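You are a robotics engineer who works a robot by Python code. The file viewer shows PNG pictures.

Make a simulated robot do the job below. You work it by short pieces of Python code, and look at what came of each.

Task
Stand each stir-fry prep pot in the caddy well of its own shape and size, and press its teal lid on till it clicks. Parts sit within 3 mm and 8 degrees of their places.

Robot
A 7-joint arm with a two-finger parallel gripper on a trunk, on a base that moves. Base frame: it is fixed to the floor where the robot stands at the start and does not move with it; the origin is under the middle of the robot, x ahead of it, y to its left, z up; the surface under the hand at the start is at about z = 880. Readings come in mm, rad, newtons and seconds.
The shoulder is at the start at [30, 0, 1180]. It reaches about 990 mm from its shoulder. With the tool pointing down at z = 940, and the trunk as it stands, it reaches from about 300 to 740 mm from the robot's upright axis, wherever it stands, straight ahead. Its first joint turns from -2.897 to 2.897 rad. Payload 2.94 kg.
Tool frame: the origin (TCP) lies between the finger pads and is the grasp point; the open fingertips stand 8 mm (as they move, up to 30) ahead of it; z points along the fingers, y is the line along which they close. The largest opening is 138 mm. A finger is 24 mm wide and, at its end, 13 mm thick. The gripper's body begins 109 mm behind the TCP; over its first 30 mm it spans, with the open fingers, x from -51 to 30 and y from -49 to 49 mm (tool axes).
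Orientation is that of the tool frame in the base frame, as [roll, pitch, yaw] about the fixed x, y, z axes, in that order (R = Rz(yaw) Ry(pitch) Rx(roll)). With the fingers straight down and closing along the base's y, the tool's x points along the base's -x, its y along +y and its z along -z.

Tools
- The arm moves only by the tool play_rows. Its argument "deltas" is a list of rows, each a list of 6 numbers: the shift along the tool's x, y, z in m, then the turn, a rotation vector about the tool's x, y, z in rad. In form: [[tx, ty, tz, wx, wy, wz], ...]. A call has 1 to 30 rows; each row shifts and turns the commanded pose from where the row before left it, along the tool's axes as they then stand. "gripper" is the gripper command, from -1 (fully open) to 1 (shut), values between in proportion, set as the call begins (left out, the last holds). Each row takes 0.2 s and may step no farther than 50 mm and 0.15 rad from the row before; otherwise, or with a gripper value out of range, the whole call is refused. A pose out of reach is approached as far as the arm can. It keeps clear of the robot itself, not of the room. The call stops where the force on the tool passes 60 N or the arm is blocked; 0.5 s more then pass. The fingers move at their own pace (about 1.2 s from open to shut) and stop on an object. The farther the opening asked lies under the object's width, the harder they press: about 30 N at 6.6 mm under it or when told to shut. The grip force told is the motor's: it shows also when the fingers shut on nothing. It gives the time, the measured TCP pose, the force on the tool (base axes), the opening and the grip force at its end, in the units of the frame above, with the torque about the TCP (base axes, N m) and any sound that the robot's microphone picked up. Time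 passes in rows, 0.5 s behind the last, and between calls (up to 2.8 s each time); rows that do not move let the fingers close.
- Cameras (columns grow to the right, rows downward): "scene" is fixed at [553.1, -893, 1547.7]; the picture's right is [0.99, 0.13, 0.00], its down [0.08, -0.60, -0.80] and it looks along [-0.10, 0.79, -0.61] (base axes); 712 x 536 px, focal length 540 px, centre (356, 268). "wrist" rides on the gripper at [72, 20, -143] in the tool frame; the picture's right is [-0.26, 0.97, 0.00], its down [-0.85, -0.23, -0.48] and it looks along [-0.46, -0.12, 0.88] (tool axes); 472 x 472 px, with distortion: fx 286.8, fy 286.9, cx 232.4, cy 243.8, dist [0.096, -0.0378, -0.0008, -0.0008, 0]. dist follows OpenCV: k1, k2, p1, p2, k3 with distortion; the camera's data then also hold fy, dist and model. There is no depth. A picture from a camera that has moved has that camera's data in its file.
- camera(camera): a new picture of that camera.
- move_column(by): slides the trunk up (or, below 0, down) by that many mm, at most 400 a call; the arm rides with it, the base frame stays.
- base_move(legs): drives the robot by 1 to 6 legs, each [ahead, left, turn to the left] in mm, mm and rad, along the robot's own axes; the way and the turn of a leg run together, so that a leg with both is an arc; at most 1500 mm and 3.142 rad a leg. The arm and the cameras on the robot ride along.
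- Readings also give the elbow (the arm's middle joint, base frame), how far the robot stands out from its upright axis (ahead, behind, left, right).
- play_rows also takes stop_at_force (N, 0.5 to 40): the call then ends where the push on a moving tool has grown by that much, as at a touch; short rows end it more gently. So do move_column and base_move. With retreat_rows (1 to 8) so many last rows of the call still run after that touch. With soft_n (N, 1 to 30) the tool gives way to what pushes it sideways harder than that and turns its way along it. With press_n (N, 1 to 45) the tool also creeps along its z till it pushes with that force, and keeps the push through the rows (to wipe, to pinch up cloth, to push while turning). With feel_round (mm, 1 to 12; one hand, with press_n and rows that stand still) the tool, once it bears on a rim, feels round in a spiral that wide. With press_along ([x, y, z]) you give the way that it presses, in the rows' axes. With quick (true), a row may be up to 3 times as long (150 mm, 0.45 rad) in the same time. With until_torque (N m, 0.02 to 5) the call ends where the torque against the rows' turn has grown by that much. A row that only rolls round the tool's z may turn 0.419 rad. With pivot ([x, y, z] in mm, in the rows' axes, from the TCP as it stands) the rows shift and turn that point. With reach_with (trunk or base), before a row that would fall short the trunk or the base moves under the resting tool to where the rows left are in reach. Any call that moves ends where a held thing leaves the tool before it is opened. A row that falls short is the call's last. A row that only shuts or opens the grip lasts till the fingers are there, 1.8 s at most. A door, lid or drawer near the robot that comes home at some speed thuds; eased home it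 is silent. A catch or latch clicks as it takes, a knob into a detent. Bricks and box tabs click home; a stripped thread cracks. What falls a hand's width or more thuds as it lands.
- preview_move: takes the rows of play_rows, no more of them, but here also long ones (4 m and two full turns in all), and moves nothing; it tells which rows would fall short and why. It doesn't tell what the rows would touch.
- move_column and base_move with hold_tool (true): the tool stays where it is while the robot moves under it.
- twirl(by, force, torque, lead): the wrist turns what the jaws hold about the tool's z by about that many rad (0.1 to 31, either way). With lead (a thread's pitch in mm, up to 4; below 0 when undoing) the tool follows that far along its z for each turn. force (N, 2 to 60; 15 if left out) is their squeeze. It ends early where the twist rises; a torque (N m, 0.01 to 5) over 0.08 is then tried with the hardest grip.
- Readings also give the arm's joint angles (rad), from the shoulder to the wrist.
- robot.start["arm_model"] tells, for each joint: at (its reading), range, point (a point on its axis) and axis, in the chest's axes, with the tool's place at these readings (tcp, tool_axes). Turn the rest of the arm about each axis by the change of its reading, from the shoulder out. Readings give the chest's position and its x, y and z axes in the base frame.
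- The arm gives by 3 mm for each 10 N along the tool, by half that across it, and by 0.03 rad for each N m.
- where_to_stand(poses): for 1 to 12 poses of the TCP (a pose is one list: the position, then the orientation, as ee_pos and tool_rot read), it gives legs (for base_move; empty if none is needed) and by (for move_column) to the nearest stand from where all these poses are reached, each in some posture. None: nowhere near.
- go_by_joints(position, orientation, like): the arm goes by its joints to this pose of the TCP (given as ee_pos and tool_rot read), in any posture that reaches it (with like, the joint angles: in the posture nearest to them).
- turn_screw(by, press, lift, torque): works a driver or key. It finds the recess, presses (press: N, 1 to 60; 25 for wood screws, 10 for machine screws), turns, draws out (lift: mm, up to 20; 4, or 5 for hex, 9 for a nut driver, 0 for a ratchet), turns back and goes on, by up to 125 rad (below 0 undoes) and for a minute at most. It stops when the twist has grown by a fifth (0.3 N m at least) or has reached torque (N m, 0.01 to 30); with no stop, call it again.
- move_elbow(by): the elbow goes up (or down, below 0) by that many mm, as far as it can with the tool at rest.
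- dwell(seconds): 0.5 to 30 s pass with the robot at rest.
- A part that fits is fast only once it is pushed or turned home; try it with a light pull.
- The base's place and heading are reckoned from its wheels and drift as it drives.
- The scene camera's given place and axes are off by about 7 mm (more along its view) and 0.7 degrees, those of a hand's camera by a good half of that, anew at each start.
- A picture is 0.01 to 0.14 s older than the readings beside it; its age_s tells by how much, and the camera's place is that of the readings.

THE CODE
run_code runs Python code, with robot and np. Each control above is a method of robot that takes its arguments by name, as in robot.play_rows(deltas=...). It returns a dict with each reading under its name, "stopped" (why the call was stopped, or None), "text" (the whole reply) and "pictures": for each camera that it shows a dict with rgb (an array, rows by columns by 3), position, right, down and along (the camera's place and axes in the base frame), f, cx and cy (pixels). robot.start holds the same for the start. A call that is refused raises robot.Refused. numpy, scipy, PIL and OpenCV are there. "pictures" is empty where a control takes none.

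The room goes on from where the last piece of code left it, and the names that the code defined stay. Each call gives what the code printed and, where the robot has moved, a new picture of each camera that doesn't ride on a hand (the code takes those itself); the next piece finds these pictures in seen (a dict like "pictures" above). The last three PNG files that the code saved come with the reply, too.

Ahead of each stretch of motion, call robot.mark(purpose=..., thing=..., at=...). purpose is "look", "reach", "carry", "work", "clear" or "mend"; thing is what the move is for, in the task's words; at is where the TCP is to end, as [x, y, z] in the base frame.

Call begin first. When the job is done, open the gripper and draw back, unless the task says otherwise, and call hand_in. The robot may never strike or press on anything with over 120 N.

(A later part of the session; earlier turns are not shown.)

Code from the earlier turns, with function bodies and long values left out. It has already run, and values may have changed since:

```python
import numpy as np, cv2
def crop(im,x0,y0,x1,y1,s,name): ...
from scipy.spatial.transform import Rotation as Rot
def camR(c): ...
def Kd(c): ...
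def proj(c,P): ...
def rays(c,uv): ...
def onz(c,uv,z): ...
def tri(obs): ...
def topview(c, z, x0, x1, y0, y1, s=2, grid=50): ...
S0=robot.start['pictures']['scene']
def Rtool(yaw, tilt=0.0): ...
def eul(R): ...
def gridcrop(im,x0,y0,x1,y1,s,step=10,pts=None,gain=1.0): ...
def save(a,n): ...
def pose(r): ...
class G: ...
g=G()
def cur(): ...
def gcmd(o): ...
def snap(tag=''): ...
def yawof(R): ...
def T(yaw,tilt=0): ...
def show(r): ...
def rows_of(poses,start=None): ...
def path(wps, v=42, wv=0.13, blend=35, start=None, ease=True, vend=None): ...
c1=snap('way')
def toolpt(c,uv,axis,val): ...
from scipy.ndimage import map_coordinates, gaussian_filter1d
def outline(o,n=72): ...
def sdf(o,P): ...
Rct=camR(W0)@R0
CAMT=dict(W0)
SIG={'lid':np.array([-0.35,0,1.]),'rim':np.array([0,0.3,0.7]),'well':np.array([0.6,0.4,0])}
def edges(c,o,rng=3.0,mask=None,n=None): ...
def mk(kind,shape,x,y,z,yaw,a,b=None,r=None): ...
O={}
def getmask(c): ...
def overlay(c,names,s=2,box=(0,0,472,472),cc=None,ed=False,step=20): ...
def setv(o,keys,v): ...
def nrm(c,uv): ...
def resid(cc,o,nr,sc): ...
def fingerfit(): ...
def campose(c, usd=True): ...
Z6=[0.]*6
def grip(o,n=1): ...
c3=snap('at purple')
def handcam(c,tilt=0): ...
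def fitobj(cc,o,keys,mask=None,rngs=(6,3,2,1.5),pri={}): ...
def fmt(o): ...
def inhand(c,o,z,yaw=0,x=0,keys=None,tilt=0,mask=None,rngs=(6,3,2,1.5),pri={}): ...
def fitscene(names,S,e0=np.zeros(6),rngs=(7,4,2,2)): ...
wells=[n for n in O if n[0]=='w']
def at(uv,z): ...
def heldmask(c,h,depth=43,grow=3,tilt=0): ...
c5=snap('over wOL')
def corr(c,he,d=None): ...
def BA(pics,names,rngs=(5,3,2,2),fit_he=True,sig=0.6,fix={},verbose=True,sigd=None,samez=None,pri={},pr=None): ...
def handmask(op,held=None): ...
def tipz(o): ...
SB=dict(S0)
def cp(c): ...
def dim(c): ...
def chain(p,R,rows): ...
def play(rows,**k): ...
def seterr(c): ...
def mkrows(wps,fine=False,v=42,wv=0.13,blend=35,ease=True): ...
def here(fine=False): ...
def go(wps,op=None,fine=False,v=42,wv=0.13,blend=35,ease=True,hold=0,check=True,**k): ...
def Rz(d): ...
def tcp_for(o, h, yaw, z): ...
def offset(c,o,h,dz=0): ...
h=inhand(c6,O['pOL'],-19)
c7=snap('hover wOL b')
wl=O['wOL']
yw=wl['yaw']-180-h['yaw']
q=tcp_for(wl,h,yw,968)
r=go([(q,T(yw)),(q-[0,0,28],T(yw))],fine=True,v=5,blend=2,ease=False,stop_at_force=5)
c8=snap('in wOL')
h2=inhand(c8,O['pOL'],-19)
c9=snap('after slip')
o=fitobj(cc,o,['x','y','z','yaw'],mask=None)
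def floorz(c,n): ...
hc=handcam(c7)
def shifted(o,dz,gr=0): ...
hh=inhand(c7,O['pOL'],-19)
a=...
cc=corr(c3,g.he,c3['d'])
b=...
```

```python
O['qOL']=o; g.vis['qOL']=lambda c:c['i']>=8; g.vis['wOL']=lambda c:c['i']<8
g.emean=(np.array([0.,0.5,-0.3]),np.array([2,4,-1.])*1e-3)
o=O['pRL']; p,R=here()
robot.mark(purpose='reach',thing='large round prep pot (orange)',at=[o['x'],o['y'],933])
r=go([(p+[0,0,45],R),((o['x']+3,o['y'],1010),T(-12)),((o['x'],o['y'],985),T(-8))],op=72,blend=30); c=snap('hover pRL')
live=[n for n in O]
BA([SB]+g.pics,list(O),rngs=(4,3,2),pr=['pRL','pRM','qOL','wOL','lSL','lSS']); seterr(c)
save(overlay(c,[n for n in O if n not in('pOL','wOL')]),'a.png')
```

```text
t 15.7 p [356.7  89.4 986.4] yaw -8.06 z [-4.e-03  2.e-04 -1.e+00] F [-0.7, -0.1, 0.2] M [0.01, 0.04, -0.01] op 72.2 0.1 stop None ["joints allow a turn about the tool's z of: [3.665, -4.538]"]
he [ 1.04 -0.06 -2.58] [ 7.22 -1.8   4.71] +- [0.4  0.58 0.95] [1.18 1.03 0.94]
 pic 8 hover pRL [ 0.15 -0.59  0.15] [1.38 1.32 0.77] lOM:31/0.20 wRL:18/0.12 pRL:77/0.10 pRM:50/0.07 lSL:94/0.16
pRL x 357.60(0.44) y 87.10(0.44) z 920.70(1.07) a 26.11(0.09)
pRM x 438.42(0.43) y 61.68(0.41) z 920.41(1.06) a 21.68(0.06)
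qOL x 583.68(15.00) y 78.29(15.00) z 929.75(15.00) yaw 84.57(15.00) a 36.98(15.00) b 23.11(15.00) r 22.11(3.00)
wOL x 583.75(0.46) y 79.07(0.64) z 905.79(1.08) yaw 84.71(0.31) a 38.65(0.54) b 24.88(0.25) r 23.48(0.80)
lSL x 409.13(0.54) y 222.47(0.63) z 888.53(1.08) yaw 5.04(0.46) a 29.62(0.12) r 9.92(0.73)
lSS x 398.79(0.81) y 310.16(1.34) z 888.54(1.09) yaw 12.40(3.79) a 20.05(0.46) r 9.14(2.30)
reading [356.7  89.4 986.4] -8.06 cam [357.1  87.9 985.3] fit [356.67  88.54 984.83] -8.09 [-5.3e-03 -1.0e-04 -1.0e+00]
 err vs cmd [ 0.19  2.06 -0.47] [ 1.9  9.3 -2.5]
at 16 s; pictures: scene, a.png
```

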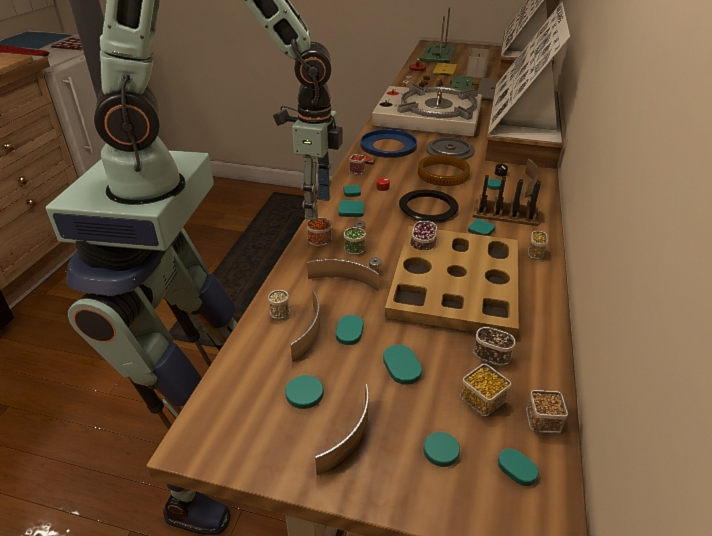

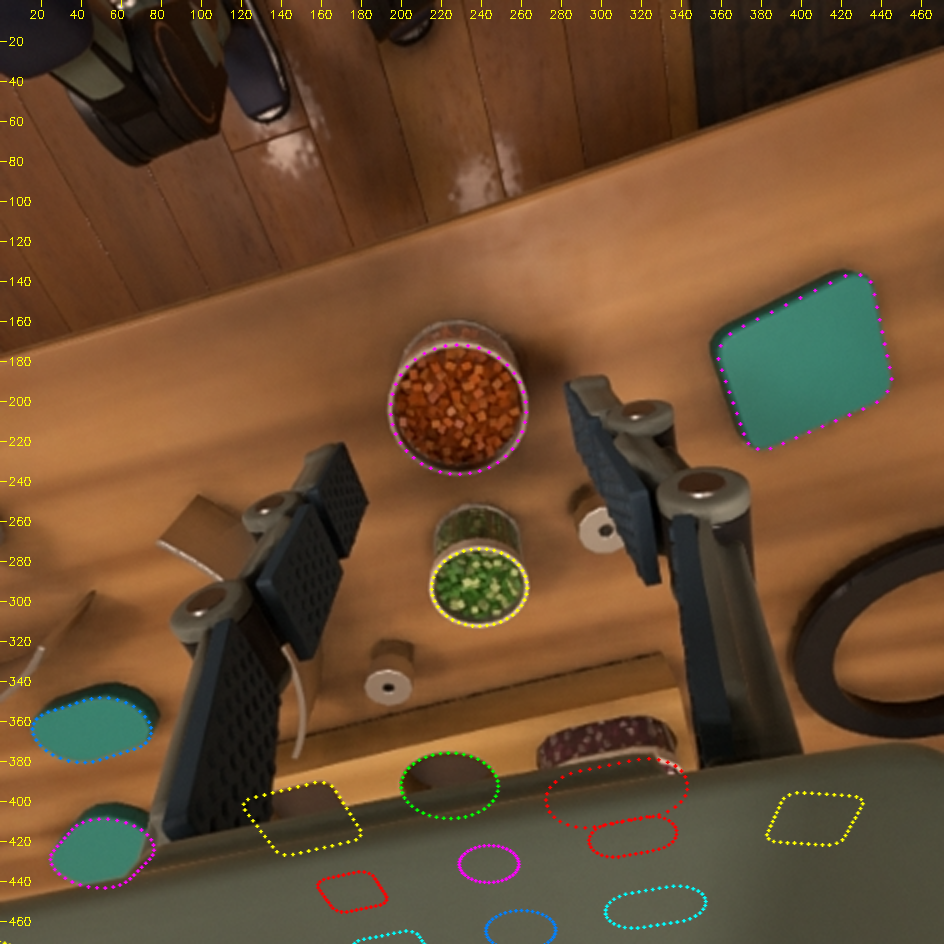

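```python
g.cmd=chain(*campose(c9),g.log[-1]['rows']); seterr(c)
def play(rows,**k):
    before=g.last
    r=robot.play_rows(deltas=rows,**k); g.last=r; g.log.append(dict(rows=rows,k=k,before=before,after=r,npics=len(g.pics),cmd=g.cmd)); show(r)
    g.reset=bool(r['stopped'] and 'measured one' in r['text']) or any(q in k for q in('press_n','soft_n','feel_round'))
    g.cmd=cur() if g.reset else chain(*g.cmd,rows)
    return r
g.emean=(np.array([0.,0.0,-0.3]),np.array([0,2,-1.])*1e-3)
o=O['pRL']
r=go([((o['x'],o['y'],933),T(-8))],fine=True,v=28)
g.vis['pRL']=lambda c:c['i']<=8
r=grip(44); c=snap('grip pRL'); h=inhand(c,O['pRL'],-12); heldmask(c,h)
BA([SB]+g.pics,list(O),rngs=(3,2),pr=['pRM','lSL']); seterr(c)
save(overlay(c,[h],4,(110,120,360,350),cc=handcam(c)),'a.png')
```

```text
reading [356.7  89.4 986.4] -8.06 cam [357.1  87.9 985.3] fit [356.67  88.54 984.83] -8.09 [-5.3e-03 -1.0e-04 -1.0e+00]
 err vs cmd [-0.58 -0.32 -2.5 ] [-2.3  0.1  0.6]
t 16.9 p [358.3  83.2 934.6] yaw -8.06 z [ 0.0022  0.0013 -1.    ] F [0.3, 0.0, -0.5] M [0.05, -0.01, -0.01] op 72.2 0.0 stop None ["joints allow a turn about the tool's z of: [3.665, -4.538]"]
t 17.6 p [358.8  83.3 934.7] yaw -8.06 z [ 0.0022  0.0013 -1.    ] F [-0.6, 0.8, 0.3] M [-0.01, 0.0, -0.02] op 53.6 26.6 stop None ['mean force: [-0.03, 0.06, 0.4]', "joints allow a turn about the tool's z of: [3.665, -4.538]"]
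in hand x -3.23 y 0.56 z -13.65 yaw 0.00 a 26.11 b 26.11 r 26.11 n 82.00 res 0.14
he [ 1.1  -0.06 -2.81] [ 7.82 -2.2   4.77] +- [0.37 0.57 0.94] [1.15 0.99 0.88]
 pic 9 grip pRL [-0.24  0.04 -0.28] [-0.15 -1.36  0.89] lOM:29/0.34 pRM:60/0.07 lSL:68/0.15
pRM x 438.43(0.38) y 61.88(0.36) z 920.34(1.05) a 21.69(0.05)
lSL x 409.07(0.48) y 222.90(0.55) z 888.35(1.08) yaw 4.98(0.32) a 29.72(0.10) r 10.12(0.53)
reading [358.8  83.3 934.7] -8.06 cam [360.2  85.2 933.9] fit [359.95  84.85 934.21] -8.21 [ 0.0015 -0.0011 -1.    ]
 err vs cmd [ 1.76 -2.57 -1.29] [-3.3 -1.5 -3.1]
at 18 s; pictures: scene, a.png
```

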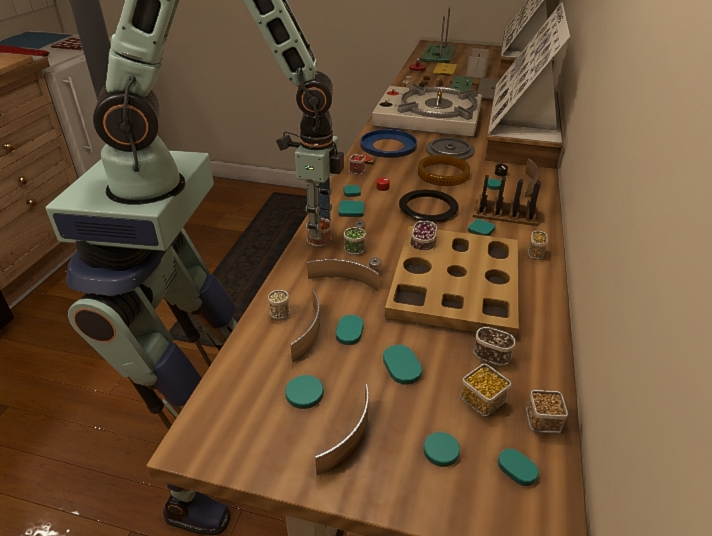

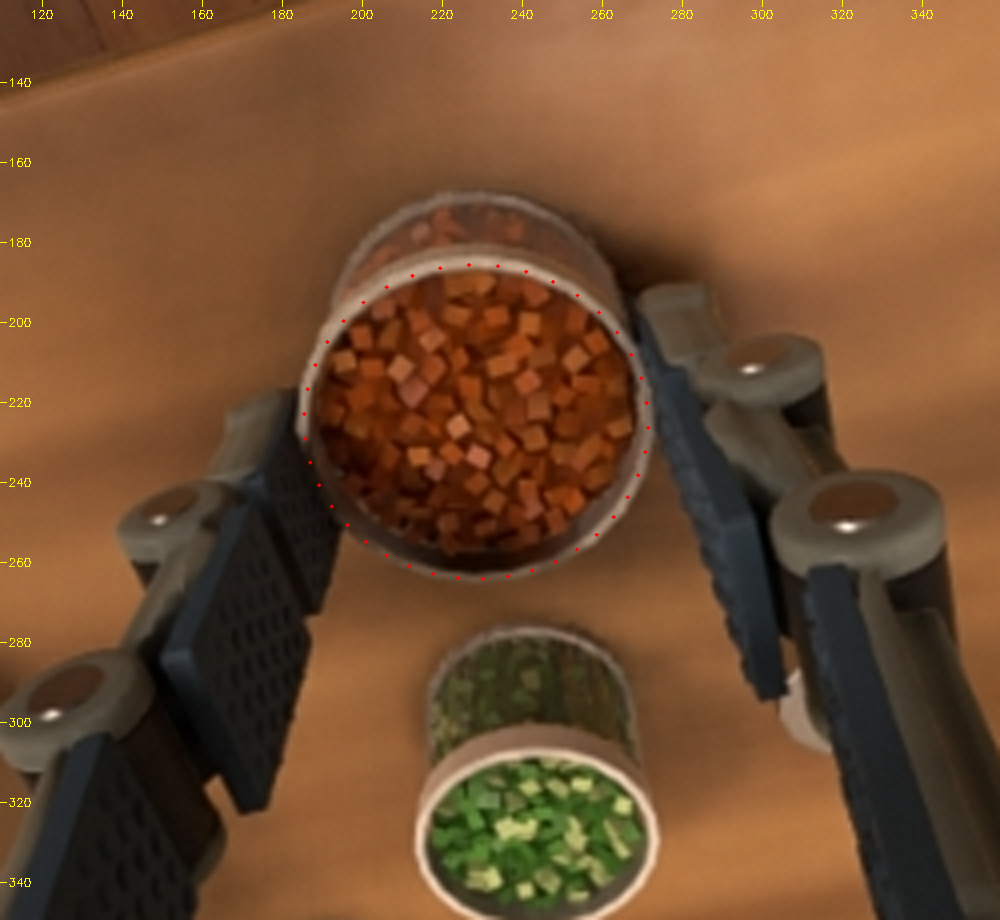

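```python
PH=40
def fitpose(c,names=None,rngs=(4,3,2),verbose=True):
    names=[n for n in (names or O)]
    BA([c],names,rngs=rngs,fit_he=False,fix={'*':['x','y','z','yaw','a','b','r']},verbose=verbose)
def carry(h,wn,yaw,zc=1002,gap=6,via=[]):
    wl=O[wn]; p,R=here(); q=tcp_for(wl,h,yaw,906.5+gap+PH-h['z'])
    return go([(np.r_[p[:2],zc],R)]+via+[(np.r_[q[:2],zc+6],T(yaw)),(q,T(yaw))],blend=28)
wl=O['wRL']
robot.mark(purpose='carry',thing='large round prep pot (orange)',at=tcp_for(wl,h,-6,943).tolist())
r=carry(h,'wRL',-6); c=snap('hover wRL'); h=inhand(c,O['pRL'],h['z'],x=h['x']); heldmask(c,h)
BA([SB]+g.pics,list(O),rngs=(4,3,2),pr=wells+['qOL']); seterr(c); offset(c,O['wRL'],h,PH)
save(overlay(c,[n for n in O if n not in g.vis or g.vis[n](c)]),'a.png')
```

```text
t 20.1 p [578.4 -15.8 966.4] yaw -6.16 z [ 7.e-03 -3.e-04 -1.e+00] F [0.2, 0.4, -1.0] M [-0.02, -0.02, -0.01] op 53.6 25.8 stop None ["joints allow a turn about the tool's z of: [3.665, -3.665]"]
in hand x -3.39 y 0.60 z -13.70 yaw 0.00 a 26.13 b 26.13 r 26.13 n 84.00 res 0.13
he [ 1.35 -0.22 -2.51] [ 5.54 -2.52  5.7 ] +- [0.32 0.55 0.92] [0.95 0.88 0.83]
 pic 10 hover wRL [1.07 0.15 0.18] [-2.06  1.12  1.09] wOM:19/0.31 wOS:36/0.90 wRM:49/0.20 wRS:37/0.72 wSL:74/0.46 wSM:33/0.43 pSL:28/0.10 lSM:10/0.83 qOL:97/0.28
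wOL x 583.93(0.38) y 78.62(0.59) z 906.11(1.06) yaw 84.71(0.31) a 38.76(0.54) b 24.90(0.26) r 23.52(0.81)
wOM x 738.22(0.43) y 62.85(0.41) z 906.13(1.05) yaw 84.71(0.29) a 33.23(0.14) b 20.70(0.11) r 20.68(0.39)
wOS x 660.95(0.36) y 70.48(0.37) z 906.12(1.05) yaw 84.70(0.30) a 26.86(0.15) b 16.78(0.08) r 16.29(0.41)
wRL x 574.52(0.34) y -14.95(0.34) z 906.07(1.05) a 28.66(0.09)
wRM x 729.80(0.40) y -30.56(0.40) z 905.98(1.05) a 24.26(0.07)
wRS x 651.74(0.37) y -21.55(0.38) z 905.90(1.05) a 18.82(0.14)
wSL x 565.22(0.33) y -108.36(0.36) z 905.91(1.05) yaw -5.71(0.26) a 28.76(0.10) r 8.56(0.51)
wSM x 719.76(0.40) y -123.58(0.44) z 905.90(1.06) yaw -5.72(0.27) a 23.81(0.11) r 7.94(0.58)
wSS x 642.80(0.45) y -116.21(0.48) z 905.90(1.06) yaw -5.72(0.29) a 19.40(0.23) r 8.89(1.28)
qOL x 582.99(4.88) y 76.54(3.97) z 933.49(11.28) yaw 84.18(0.49) a 36.18(2.32) b 22.54(1.45) r 21.77(1.47)
reading [578.4 -15.8 966.4] -6.16 cam [577.8 -16.9 964.4] fit [578.73 -15.88 964.46] -6.27 [ 0.0071 -0.0051 -1.    ]
 err vs cmd [ 1.1  -0.56 -1.99] [-5.1 -5.2 -5.7]
 held minus place [ 1.3  -0.23] yaw -6.27
at 20 s; pictures: scene, a.png
```

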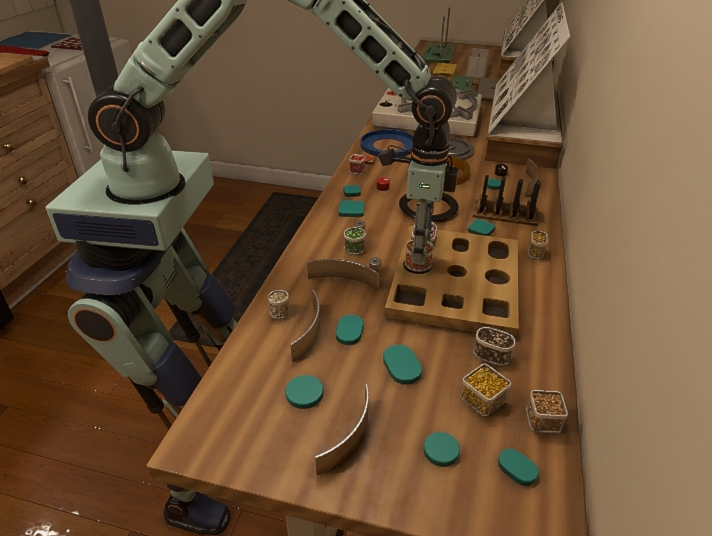

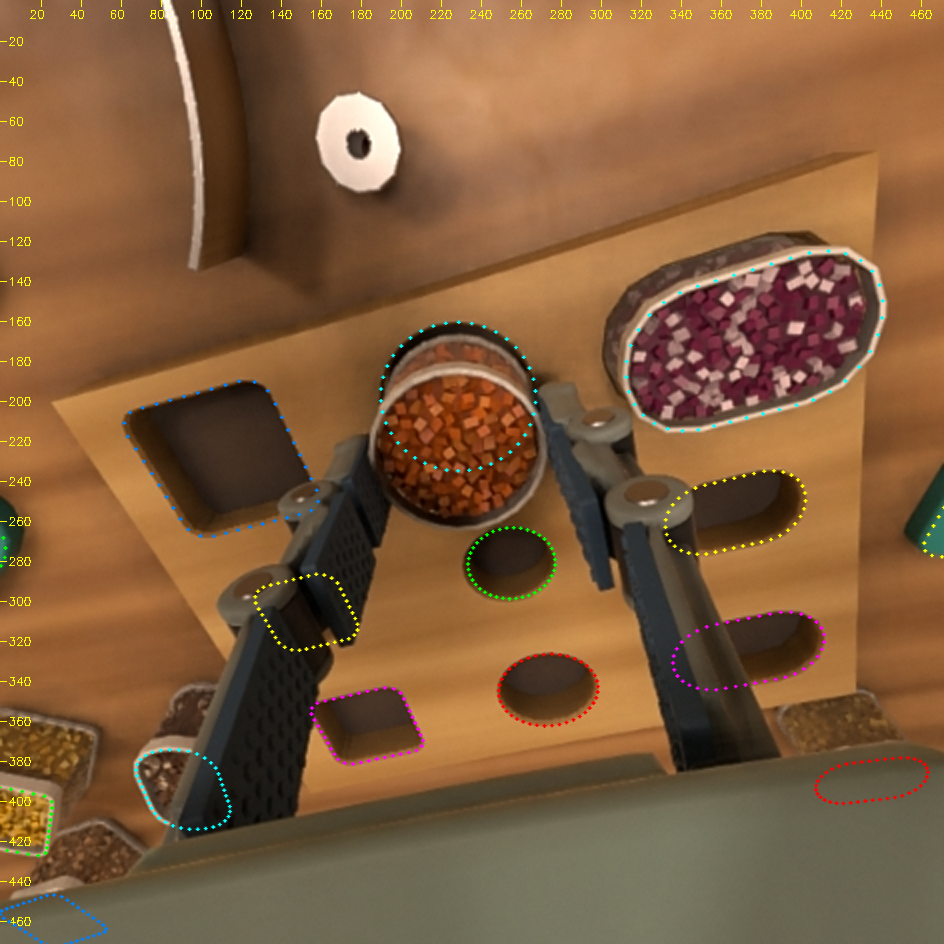

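```python
save(np.hstack([overlay(c,['wSL'],8,(55,180,165,280),ed=True,step=10),overlay(c,['wRS','wRM'],8,(220,262,310,362),ed=True,step=10)]),'a.png')
save(np.hstack([overlay(c,['wRL'],7,(175,145,285,265),step=10),overlay(c,['wOS'],7,(320,200,430,320),ed=True,step=10)]),'b.png')
for cc_ in g.pics: print(cc_['i'],np.round(cc_['d'][:3],2),np.round(cc_['d'][3:]*1e3,1),np.round(cc_['R'].T@(cc_['position']-cc_['p']),1),np.round(Rot.from_matrix((camR(cc_)@cc_['R']).T@Rct).as_rotvec()*1e3,1))
```

```text
0 [-0.06  0.23  0.3 ] [-0.5 -0.3 -0.4] [  72.    20.9 -143.1] [ 0.  0. -0.]
1 [-0.33 -0.75 -0.22] [ 1.7 -0.4 -0.7] [  72.    22.1 -143. ] [2.6 0.2 1.6]
2 [ 0.31 -0.11  0.05] [ 0.2  0.4 -0. ] [  74.1   20.5 -143.3] [ 3.2 -0.4 -0.9]
3 [ 0.39 -0.19 -0.45] [ 0.3  0.5 -0.2] [  71.6   21.1 -141.5] [2.5 0.2 2.2]
4 [-0.48  0.18  0.63] [-0.3 -1.1 -0.1] [  72.3   22.3 -142.9] [1.5 0.8 2.2]
5 [-0.37  0.05 -0.26] [-0.5 -0.4  0.4] [  72.6   20.1 -142.1] [ 0.6 -0.1 -0. ]
6 [ 0.46  0.3  -0.35] [ 0.2  0.3 -0.6] [  73.3   19.9 -141.4] [3.5 0.4 2.3]
7 [0.4  0.49 0.2 ] [-0.7  0.5 -0.8] [  74.3   21.2 -143. ] [3.3 2.7 2.8]
8 [-0.16 -0.56  0.14] [1.7 1.6 0.4] [  71.6   19.6 -142. ] [2.3 0.3 0.5]
9 [-0.58  0.1  -0.27] [-0.2 -1.9  1.1] [  71.1   23.  -142.3] [1.6 0.2 1.3]
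10 [1.07 0.15 0.18] [-2.1  1.1  1.1] [  72.5   20.4 -141.1] [5.6 1.7 1.4]
at 20 s; pictures: a.png, b.png
```

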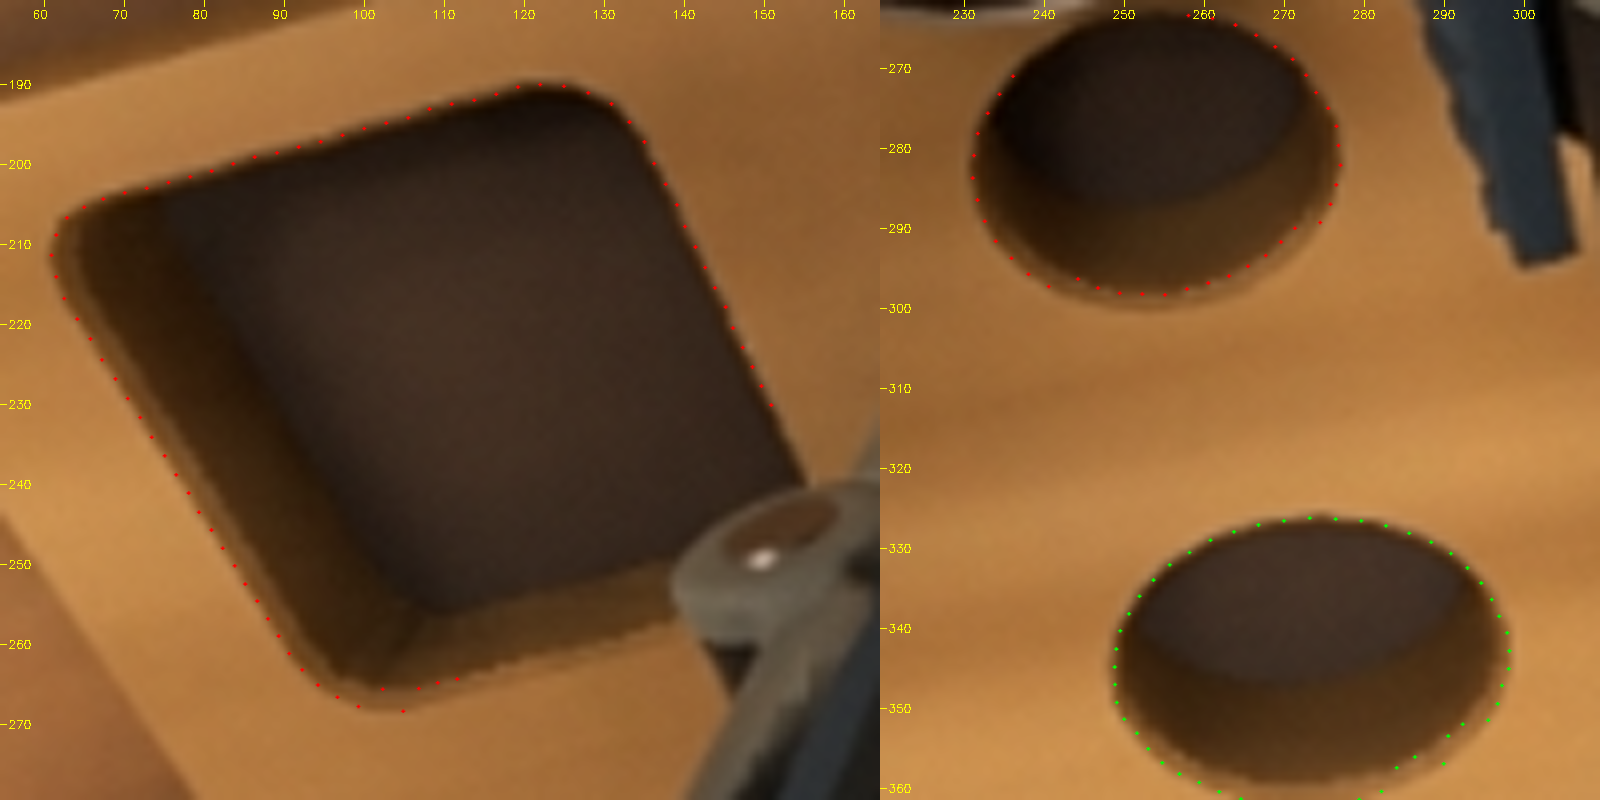

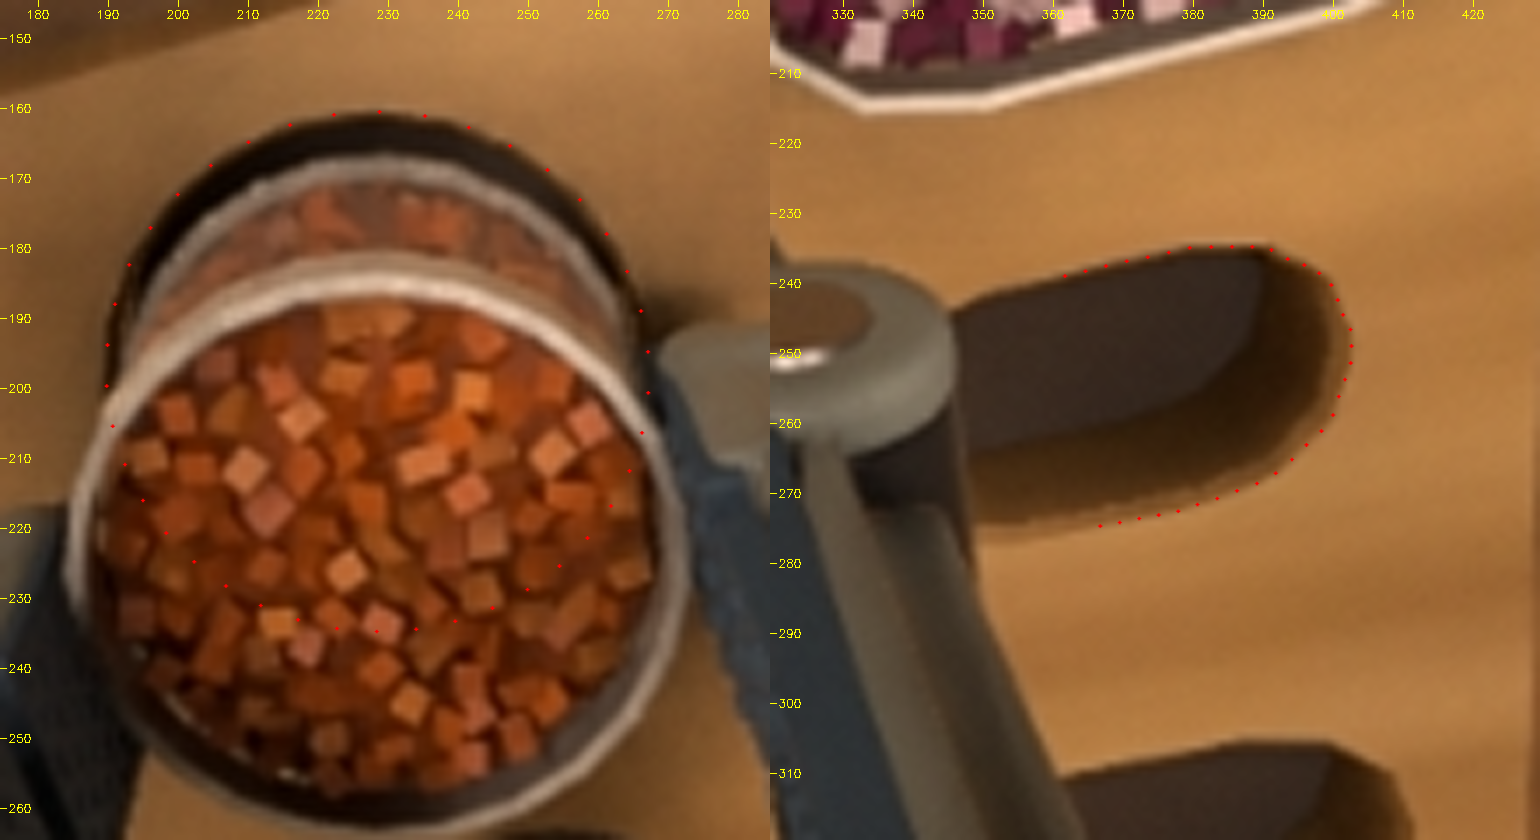

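```python
g.ch=(0.8,2.5)
def edges(c,o,rng=3.0,mask=None,n=None,score=False):
    none=(np.zeros((0,2)),np.zeros(0))
    P,N=outline(o,16); q=(P-c['position'])@camR(c).T
    if (q[:,2]<30).any() or (np.hypot(q[:,0],q[:,1])/q[:,2]).min()>1.1: return none
    uv=proj(c,P); n=n or int(np.clip(np.linalg.norm(np.diff(uv,axis=0),axis=1).sum()/2.5,24,110))
    P,N=outline(o,n); uv=proj(c,P); Tn=np.c_[-N[:,1],N[:,0],N[:,2]]
    t=proj(c,P+0.2*Tn)-uv; t/=np.linalg.norm(t,axis=1,keepdims=True); nn=np.c_[t[:,1],-t[:,0]]
    dn=(proj(c,P+0.2*N)-uv)/0.2; sc=(nn*dn).sum(1); nn*=np.sign(sc)[:,None]; sc=np.abs(sc)
    s=np.arange(-rng-2,rng+2.01,0.25); H,Wd=c['rgb'].shape[:2]
    X=uv[:,None,:]+s[None,:,None]*nn[:,None,:]
    ok=(X[...,0].min(1)>1)&(X[...,0].max(1)<Wd-2)&(X[...,1].min(1)>1)&(X[...,1].max(1)<H-2)
    if mask is not None: ok&=map_coordinates(mask,[X[...,1],X[...,0]],order=0,mode='nearest')[:,8:-8].max(1)==0
    if not ok.any(): return none
    key='I'+o['kind']; I=c['rgb'].astype(float)@SIG[o['kind']]
    def prof(X): return sum(map_coordinates(I,[X[...,1]+k*t[:,1:2],X[...,0]+k*t[:,0:1]],order=1,mode='nearest') for k in(-0.8,0,0.8))/3
    pr=prof(X)
    if o['kind']=='rim': f=-gaussian_filter1d(pr,3.6,axis=1,order=2,mode='nearest')*16; th=9
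    elif o['kind']=='lid': f=-gaussian_filter1d(pr,2.5,axis=1,order=1,mode='nearest')*4; th=9
    else:
        wd=np.maximum(0,-((proj(c,P-g.ch[0]*N-[0,0,g.ch[1]])-uv)*nn).sum(1))
        f=gaussian_filter1d(pr+prof(X-(wd[:,None]*nn)[:,None,:]),2.5,axis=1,order=1,mode='nearest')*2; th=4
    fw=f*np.exp(-0.5*(s/(1.3*rng))**2)
    k=fw[:,8:-8].argmax(1)+8; i=np.arange(n)
    for _ in range(3): k=np.clip(k+(f[i,k+1]>f[i,k]).astype(int)-(f[i,k-1]>f[i,k]).astype(int),7,len(s)-8)
    ok&=(k>7)&(k<len(s)-8)&(f[i,k]>th)
    if score: return f[i,k][ok&(wd>1.5)] if score is True else f[i,k][score[0]]
    de=0.5*(f[i,k-1]-f[i,k+1])/np.minimum(f[i,k-1]-2*f[i,k]+f[i,k+1],-1e-9)
    E=uv+(s[k]+np.clip(de,-1,1)*0.25)[:,None]*nn
    return E[ok],sc[ok]
# chamfer size from the far walls
def band(c,n):
    cc=corr(c,g.he,c['d']); o=O[n]; P,N=outline(o,60); v=P-cc['position']; out=[]
    I=c['rgb'].astype(float)@SIG['well']; m=getmask(c)
    for p_,n_,v_ in zip(P,N,v):
        tanv=(n_@v_)/-v_[2]
        if tanv<0.15: continue
        s=np.arange(-6,3,0.1); uv=proj(cc,p_+s[:,None]*n_)
        if (uv<2).any() or (uv>469).any() or m[uv[:,1].astype(int),uv[:,0].astype(int)].any(): continue
        f=gaussian_filter1d(map_coordinates(I,uv.T[::-1],order=3),2,order=1,mode='nearest'); pk=[j for j in range(1,len(s)-1) if f[j]>f[j-1] and f[j]>=f[j+1] and s[j]>-4]
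        pk=sorted(pk,key=lambda j:-f[j])[:2]
        if len(pk)==2 and f[pk[1]]>0.4*f[pk[0]]: out.append((tanv,abs(s[pk[0]]-s[pk[1]])))
    return out
B=np.array(sum([band(g.pics[i],n) for i in(6,7,10) for n in('wSL','wRS','wOS','wRM','wOM')],[])); print(len(B),np.polyfit(B[:,0],B[:,1],1),[(a,np.median(B[(B[:,0]>a)&(B[:,0]<a+.2),1]).round(2)) for a in(.15,.35,.55,.75,.95)])
```

```text
184 [1.74107702 1.40176655] [(0.15, np.float64(1.9)), (0.35, np.float64(2.2)), (0.55, np.float64(2.5)), (0.75, np.float64(2.8)), (0.95, np.float64(3.3))]
at 20 s; pictures: none, as the robot has not moved
```

```python
def edges(c,o,rng=3.0,mask=None,n=None):
    none=(np.zeros((0,2)),np.zeros(0))
    P,N=outline(o,16); q=(P-c['position'])@camR(c).T
    if (q[:,2]<30).any() or (np.hypot(q[:,0],q[:,1])/q[:,2]).min()>1.1: return none
    uv=proj(c,P); n=n or int(np.clip(np.linalg.norm(np.diff(uv,axis=0),axis=1).sum()/2.5,24,110))
    P,N=outline(o,n); uv=proj(c,P); Tn=np.c_[-N[:,1],N[:,0],N[:,2]]
    t=proj(c,P+0.2*Tn)-uv; t/=np.linalg.norm(t,axis=1,keepdims=True); nn=np.c_[t[:,1],-t[:,0]]
    dn=(proj(c,P+0.2*N)-uv)/0.2; sc=(nn*dn).sum(1); nn*=np.sign(sc)[:,None]; sc=np.abs(sc)
    s=np.arange(-rng-2,rng+2.01,0.25); H,Wd=c['rgb'].shape[:2]
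    X=uv[:,None,:]+s[None,:,None]*nn[:,None,:]
    ok=(X[...,0].min(1)>1)&(X[...,0].max(1)<Wd-2)&(X[...,1].min(1)>1)&(X[...,1].max(1)<H-2)
    if mask is not None: ok&=map_coordinates(mask,[X[...,1],X[...,0]],order=0,mode='nearest')[:,8:-8].max(1)==0
    if not ok.any(): return none
    I=c['rgb'].astype(float)@SIG[o['kind']]
    def prof(X): return sum(map_coordinates(I,[X[...,1]+k*t[:,1:2],X[...,0]+k*t[:,0:1]],order=1,mode='nearest') for k in(-0.8,0,0.8))/3
    pr=prof(X)
    if o['kind']=='rim': f=-gaussian_filter1d(pr,3.6,axis=1,order=2,mode='nearest')*16; th=9
    elif o['kind']=='lid': f=-gaussian_filter1d(pr,2.5,axis=1,order=1,mode='nearest')*4; th=9
    else:
        wd=((proj(c,P+1.5*N+[0,0,1.5])-uv)*nn).sum(1); rel=wd/(1.5*sc)   # 0: edges merge, 1: seen from above, >1: far wall
        b=np.interp(rel,[0,0.01,0.7,1.2],[1,0.3,0.3,0.5])[:,None]
        f=gaussian_filter1d((1-b)*pr+b*prof(X+(wd[:,None]*nn)[:,None,:]),2.5,axis=1,order=1,mode='nearest')*4; th=4
    fw=f*np.exp(-0.5*(s/(1.3*rng))**2)
    k=fw[:,8:-8].argmax(1)+8; i=np.arange(n)
    for _ in range(3): k=np.clip(k+(f[i,k+1]>f[i,k]).astype(int)-(f[i,k-1]>f[i,k]).astype(int),7,len(s)-8)
    ok&=(k>7)&(k<len(s)-8)&(f[i,k]>th)
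    de=0.5*(f[i,k-1]-f[i,k+1])/np.minimum(f[i,k-1]-2*f[i,k]+f[i,k+1],-1e-9)
    E=uv+(s[k]+np.clip(de,-1,1)*0.25)[:,None]*nn
    return E[ok],sc[ok]
for n in wells:
    O[n]['z']-=1; 
    for k in 'abr': O[n][k]-=0.5
Rct=Rot.from_matrix(np.array([(camR(q)@q['R']).T for q in g.pics])).mean().as_matrix().T
pct=np.array([72.4,20.5,-142.7]); CAMT.update(position=pct,right=Rct[0],down=Rct[1],along=Rct[2])
h0,C0=fingerfit(); g.he0=h0; g.Hhe=np.linalg.inv(C0+np.diag([0.5**2]*3+[0.002**2]*3))
for k in('a','b','r'): O['qOL'][k]=O['pOL'][k]
O['qOL'].update(z=929.7,x=583.9,y=78.3)
g.fix={'qOL':['a','b','r']}
BA([SB]+g.pics,list(O),rngs=(3,2,2),pr=wells+['qOL','pRM','pRL','lRL'],fix=g.fix,verbose=6); seterr(c); h=inhand(c,O['pRL'],h['z'],x=h['x']); offset(c,O['wRL'],h,PH)
```

```text
[ 3.95000e-01  3.96900e-01 -2.66210e+00  7.30000e-03  1.70000e-03
  4.70000e-03  1.15238e+01  4.54600e-01  3.31810e+01  8.19840e+00
  2.54106e+01] 
 [0.6589 0.6828 1.069  0.0035 0.0035 0.0016 0.1335 0.3279 0.4127 0.6774
 0.8285] 
 [ 0.1  0.3 -1.  -0.7  0.8 -0.4  0.7 -0.7  0.5  0.1 -0.8  0.7 -0.2 -0.
 -0.5 -0.1  0.6 -0.1  0.1 -0.9  1.1  0.1 -1.4  1.4]
he [ 1.27 -0.08 -2.8 ] [ 5.52 -1.77  5.46] +- [0.32 0.54 0.92] [0.91 0.84 0.82]
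 pic 5 over wOL [-0.3  -0.13 -0.15] [-0.84 -0.69  0.7 ] lOM:21/0.19 wOL:31/0.34 wOM:89/0.25 wOS:64/0.20 wRL:15/0.18 wRM:57/0.12 wSL:42/0.14 wSM:55/0.18 pOM:11/0.13 pRL:31/0.10 pRM:52/0.08 lSM:30/0.27
 pic 6 hover wOL b [ 0.48  0.23 -0.22] [ 0.11  0.14 -0.25] wOM:64/0.22 wOS:65/0.22 wRL:35/0.16 wRM:51/0.20 wRS:12/0.13 wSL:29/0.11 wSM:60/0.23 pRM:53/0.08 lSM:29/0.80
 pic 7 after slip [0.22 0.35 0.32] [-1.12  0.99 -0.52] wOM:58/0.24 wOS:72/0.25 wRL:48/0.15 wRM:47/0.33 wRS:16/0.11 wSL:24/0.11 wSM:46/0.23 pRM:60/0.07 lSM:29/0.67
 pic 8 hover pRL [-0.19 -0.5   0.26] [1.91 1.39 0.22] lOM:31/0.24 wRL:17/0.14 pRL:77/0.11 pRM:50/0.09 lSL:94/0.16
 pic 9 grip pRL [-0.63  0.12 -0.19] [-0.15 -1.96  1.09] lOM:29/0.42 pRM:60/0.06 lSL:68/0.16
 pic 10 hover wRL [ 1.    0.48 -0.3 ] [-1.35  1.57  0.51] wOM:19/0.43 wOS:34/0.19 wRM:47/0.22 wRS:38/0.13 wSL:72/0.09 wSM:33/0.20 pSL:28/0.07 lSM:11/0.61 qOL:97/0.28
wOL x 584.16(0.37) y 79.01(0.58) z 904.93(1.06) yaw 84.28(0.29) a 37.93(0.53) b 24.21(0.24) r 23.06(0.76)
wOM x 739.08(0.42) y 63.13(0.40) z 904.94(1.05) yaw 84.29(0.28) a 32.11(0.14) b 20.56(0.10) r 19.89(0.37)
wOS x 661.49(0.36) y 70.92(0.37) z 904.96(1.05) yaw 84.29(0.28) a 25.74(0.15) b 16.61(0.07) r 16.03(0.38)
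wRL x 574.63(0.34) y -14.63(0.34) z 904.99(1.05) a 27.53(0.09)
wRM x 729.74(0.39) y -30.23(0.39) z 905.02(1.05) a 23.03(0.06)
wRS x 652.13(0.36) y -22.44(0.36) z 905.05(1.05) a 18.65(0.10)
wSL x 565.20(0.32) y -108.12(0.35) z 905.09(1.05) yaw -5.72(0.25) a 27.68(0.09) r 7.81(0.50)
wSM x 720.24(0.39) y -123.46(0.43) z 905.09(1.05) yaw -5.73(0.25) a 23.08(0.08) r 7.77(0.50)
wSS x 643.07(0.45) y -115.98(0.48) z 905.09(1.06) yaw -5.73(0.27) a 18.67(0.23) r 8.43(1.28)
qOL x 584.58(0.42) y 78.08(0.42) z 930.37(1.16) yaw 84.24(0.49)
pRM x 438.70(0.34) y 61.40(0.32) z 920.69(1.04) a 21.69(0.05)
pRL x 357.84(0.36) y 86.90(0.35) z 920.88(1.05) a 26.13(0.09)
lRL x 412.69(0.35) y -341.58(0.35) z 888.91(1.05) a 29.54(0.07)
reading [578.4 -15.8 966.4] -6.16 cam [578.1 -16.3 964.8] fit [578.96 -15.35 965.38] -6.16 [ 0.0073 -0.0023 -1.    ]
 err vs cmd [ 1.33 -0.03 -1.07] [-2.3 -5.3 -3.8]
in hand x -3.22 y 0.19 z -13.87 yaw 0.00 a 26.13 b 26.13 r 26.13 n 84.00 res 0.12
 held minus place [ 1.55 -0.31] yaw -6.16
at 20 s; pictures: none, as the robot has not moved
```

```python
def insert(c,h,wn,yaw,force=5):
    p,R=campose(c); q=tcp_for(O[wn],h,yaw,0); zf=890.4+PH-h['z']; zm=906.5+1.5+PH-h['z']
    return go([(np.r_[q[:2],min(zm,p[2]-1)],T(yaw)),(np.r_[q[:2],zf-2.5],T(yaw))],fine=True,v=4.6,blend=1,ease=False,stop_at_force=force)
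r=insert(c,h,'wRL',-6); c=snap('in wRL'); h=inhand(c,O['pRL'],h['z'],x=h['x']); heldmask(c,h)
fitpose(c); seterr(c); offset(c,O['wRL'],h); print('top z',campose(c)[0][2]+h['z'])
save(overlay(c,[n for n in O if n not in g.vis or g.vis[n](c)]),'a.png')
```

```text
t 22.0 p [578.4 -16.5 945.1] yaw -5.71 z [-0.0026  0.0039 -1.    ] F [0.2, 0.1, -0.1] M [-0.02, -0.01, 0.0] op 53.6 25.9 stop stopped in row 6: the force on the tool changed by as much as was asked; the commanded pose now lies on the row's line, as far along as the tool got ["joints allow a turn about the tool's z of: [3.665, -3.665]", "stopped in row 6: the force on the tool changed by as much as was asked; the commanded pose now lies on the row's line, as far along as the tool got"]
in hand x -3.37 y 0.24 z -13.56 yaw 0.00 a 26.13 b 26.13 r 26.13 n 85.00 res 0.12
 pic 11 in wRL [-0.85  0.39  0.63] [-0.42 -0.05  1.56] wOM:18/0.54 wOS:39/0.24 wRM:39/0.27 wRS:48/0.13 wSL:74/0.17 wSM:19/0.21 pSL:10/0.07 qOL:92/0.32
reading [578.4 -16.5 945.1] -5.71 cam [577.  -14.4 945. ] fit [577.36 -15.48 944.69] -5.63 [-0.0019  0.0038 -1.    ]
 err vs cmd [ 0.88 -0.34  1.84] [ 1.5 -3.4  2.6]
 held minus place [-0.63 -0.23] yaw -5.63
top z 931.1289185839797
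at 22 s; pictures: scene, a.png
```

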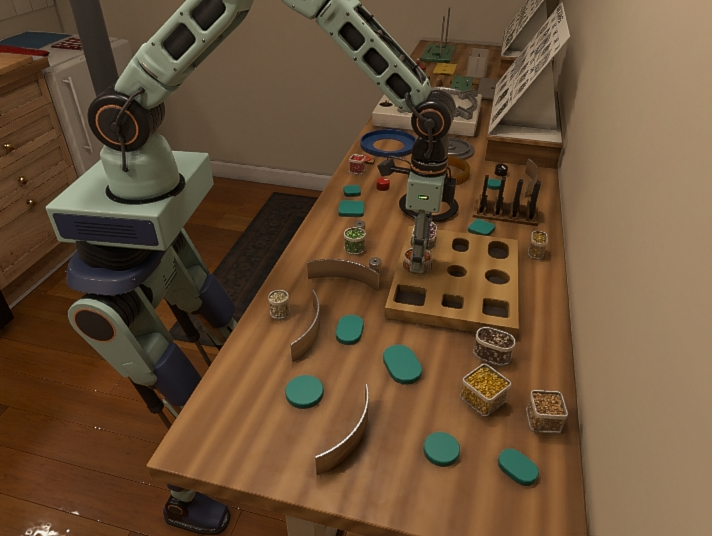

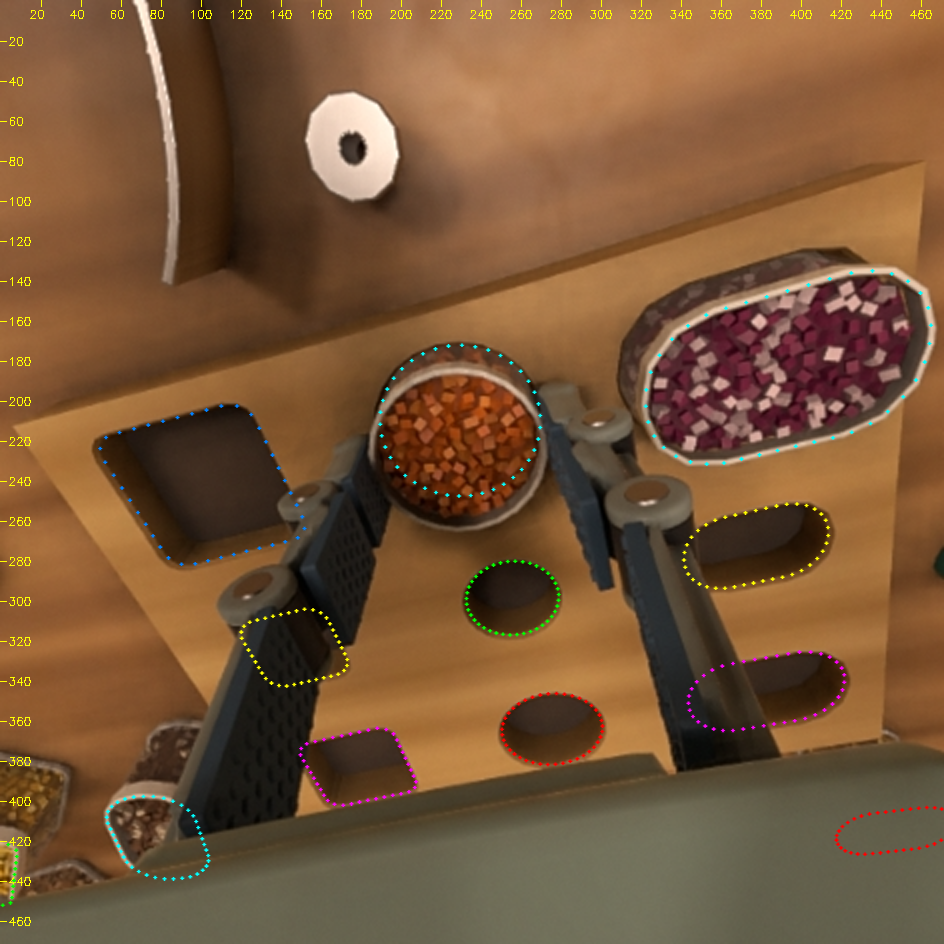

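```python
def online(cmd,rows,p):
    best=None; a,R=cmd
    for r_ in rows:
        b,Rb=chain(a,R,[r_]); d=b-a; t=np.clip((p-a)@d/max(d@d,1e-9),0,1); q=a+t*d
        if best is None or np.linalg.norm(q-p)<best[0]: best=(np.linalg.norm(q-p),q,R@Rot.from_rotvec(t*np.array(r_[3:])).as_matrix())
        a,R=b,Rb
    return best[1],best[2]
def play(rows,**k):
    before=g.last
    r=robot.play_rows(deltas=rows,**k); g.last=r; g.log.append(dict(rows=rows,k=k,before=before,after=r,npics=len(g.pics),cmd=g.cmd)); show(r)
    if r['stopped'] and "row's line" in r['text']: g.cmd=online(g.cmd,rows,cur()[0])
    elif r['stopped'] or any(q in k for q in('press_n','soft_n','feel_round')): g.cmd=cur()
    else: g.cmd=chain(*g.cmd,rows)
    return r
def show(r):
    p,R=pose(r)
    extra=[l for l in r['text'].split('\n') if not any(l.startswith(k) for k in('clock','ee_pos','tool_rot','contact_force','moment','opening','finger_force','joint','elbow','trunk','robot x','stands out','chest','stopped in'))]
    print('t',r['clock'],'p',p,'yaw %.2f'%yawof(R),'z',np.round(R[:2,2],4),'F',r['contact_force'],'M',r['moment'],'op',r['opening'],r['finger_force'],'stop',r['stopped'],extra)
g.cmd=online(g.log[-1]['cmd'],g.log[-1]['rows'],campose(c)[0]); seterr(c)
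g.emean=(np.array([0.5,-0.3,-0.7]),np.array([-1,-2,-1.])*1e-3)
def placed(k,yaw=None):
    n=len(g.pics); q=dict(O['p'+k]); wl=O['w'+k]; q.update(x=wl['x'],y=wl['y'],z=930.6,yaw=wl['yaw']); O['q'+k]=q
    g.vis['q'+k]=lambda c,n=n:c['i']>=n; g.vis['w'+k]=lambda c,n=n:c['i']<n; g.fix['q'+k]=['a','b','r']
def taken(name):
    n=len(g.pics); g.vis[name]=lambda c,n=n:c['i']<n
def live(c): return [n for n in O if n not in g.vis or g.vis[n](c)]
def release(op,up=45,thing=''):
    p,R=g.cmd; robot.mark(purpose='clear',thing=thing,at=(p+[0,0,up]).tolist())
    return play([Z6],gripper=gcmd(op))
def leave(wps,up=50,**k):
    p,R=here(); return go([(p+[0,0,up],R)]+wps,blend=22,**k)
placed('RL')
release(63,thing='large round prep pot (orange)')
o=O['pSS']; robot.mark(purpose='reach',thing='small square prep pot (red)',at=[o['x'],o['y'],933])
r=leave([((o['x'],o['y'],1015),T(-12)),((o['x'],o['y'],985),T(-12))],up=60); c=snap('hover pSS')
save(overlay(c,live(c)),'a.png')
```

```text
reading [578.4 -16.5 945.1] -5.71 cam [577.  -14.4 945. ] fit [577.36 -15.48 944.69] -5.63 [-0.0019  0.0038 -1.    ]
 err vs cmd [ 0.88 -0.34  0.  ] [ 1.5 -3.4  2.6]
t 22.6 p [578.3 -16.5 945.1] yaw -5.71 z [-0.0026  0.0039] F [0.8, 0.2, 0.0] M [0.0, -0.03, 0.01] op 62.9 0.0 stop None ['mean force: [-0.16, 0.08, -0.05]']
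t 26.1 p [397.6 415.8 985.7] yaw -11.72 z [0.0019 0.0043] F [0.4, -1.2, 0.3] M [0.01, 0.0, 0.0] op 62.9 0.1 stop None []
at 26 s; pictures: scene, a.png
```

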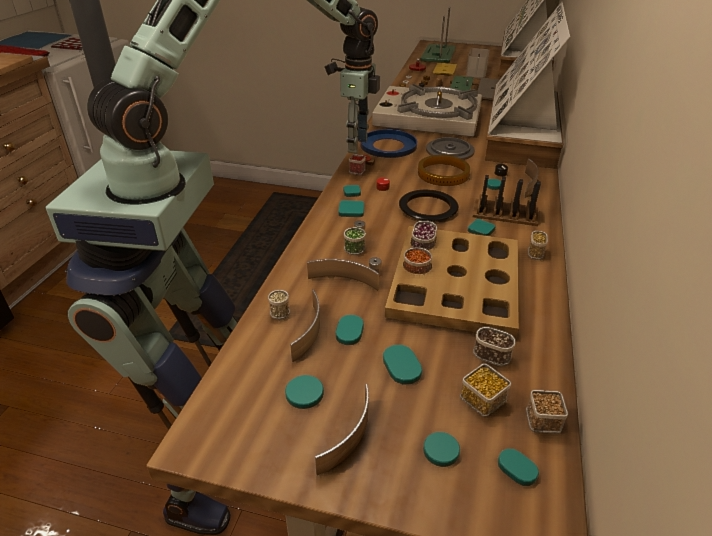

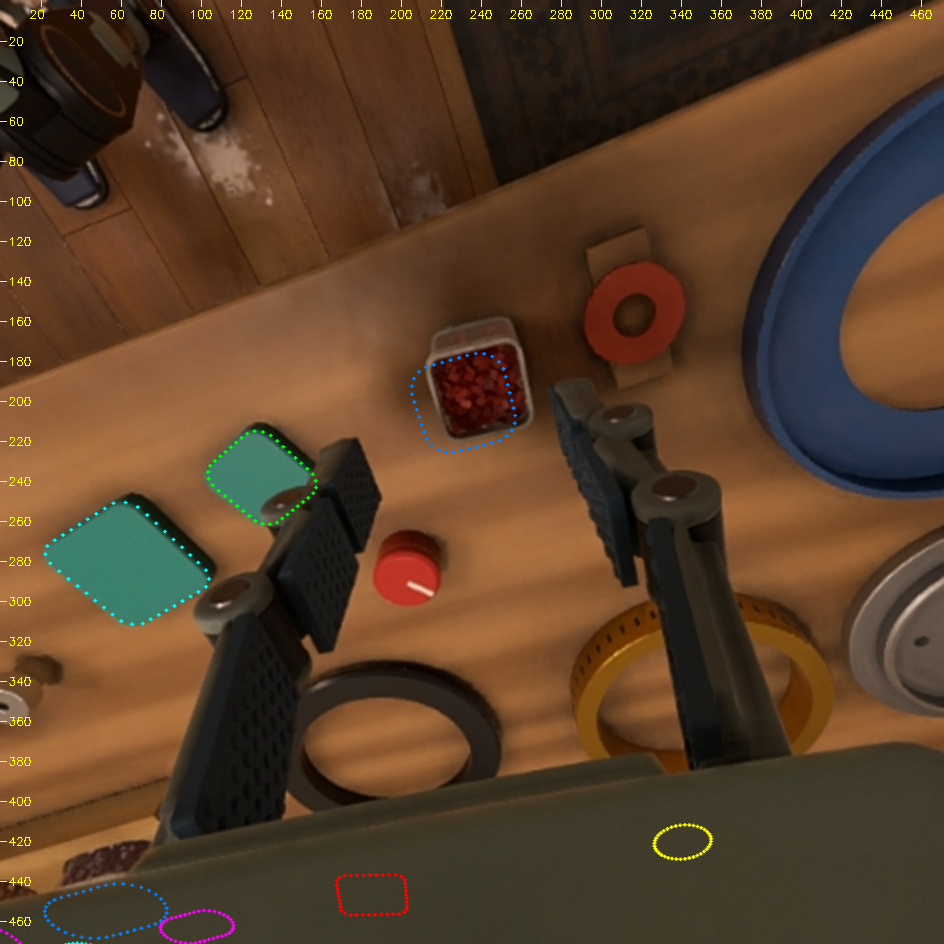

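```python
def reinit(c,n,uv,z=None,yaw=None):
    cc=corr(c,g.he,c.get('d')); o=O[n]; z=z or o['z']; P=onz(cc,uv,z)[0]; o.update(x=P[0],y=P[1],z=z)
    if yaw is not None: o['yaw']=yaw
    O[n]=fitobj(cc,o,['x','y']+(['yaw'] if o['shape']!='ro' else []),mask=getmask(c),rngs=(5,3,2)); print(n,fmt(O[n]))
reinit(c,'pSS',(239.5,195),920.8,-9)
def allBA(pr=[],rngs=(3,2),**k): BA([SB]+[q for q in g.pics if q['stand']==0],list(O),rngs=rngs,pr=pr,fix=g.fix,samez=[wells,[n for n in O if n[0]=='l'],[n for n in O if n[0]=='p']],**k)
allBA(['pSS','lSS','lSL','pRS','pRM'],rngs=(4,3,2)); seterr(c)
save(overlay(c,live(c),5,(80,110,360,280)),'a.png')
```

```text
pSS x 398.61 y 423.32 z 920.80 yaw -14.80 a 17.87 b 17.87 r 9.83 n 53.00 res 0.76
he [ 1.14 -0.18 -2.87] [ 4.89 -1.48  5.93] +- [0.28 0.52 0.91] [0.72 0.74 0.71]
 pic 12 hover pSS [ 0.02 -0.49  0.01] [ 0.79 -0.    0.44] pSS:55/0.08 lSL:61/0.25 lSS:30/0.17
pSS x 397.73(0.47) y 423.88(0.48) z 920.86(1.04) yaw -13.80(0.74) a 17.41(0.11) r 6.11(0.63)
lSS x 399.10(0.45) y 309.07(0.44) z 889.44(1.05) yaw 14.93(1.00) a 20.37(0.18) r 8.57(0.79)
lSL x 409.29(0.37) y 221.92(0.39) z 889.40(1.04) yaw 4.94(0.29) a 29.57(0.08) r 9.90(0.47)
pRS x 329.52(0.31) y -163.60(0.33) z 921.02(1.04) a 17.31(0.08)
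pRM x 438.72(0.30) y 61.40(0.28) z 920.93(1.03) a 21.68(0.05)
reading [397.6 415.8 985.7] -11.72 cam [399.6 414.3 986.4] fit [399.14 414.6  986.05] -11.75 [ 0.0015  0.0028 -1.    ]
 err vs cmd [ 1.21 -1.83  0.35] [ 1.8 -3.5  3.4]
at 26 s; pictures: a.png
```

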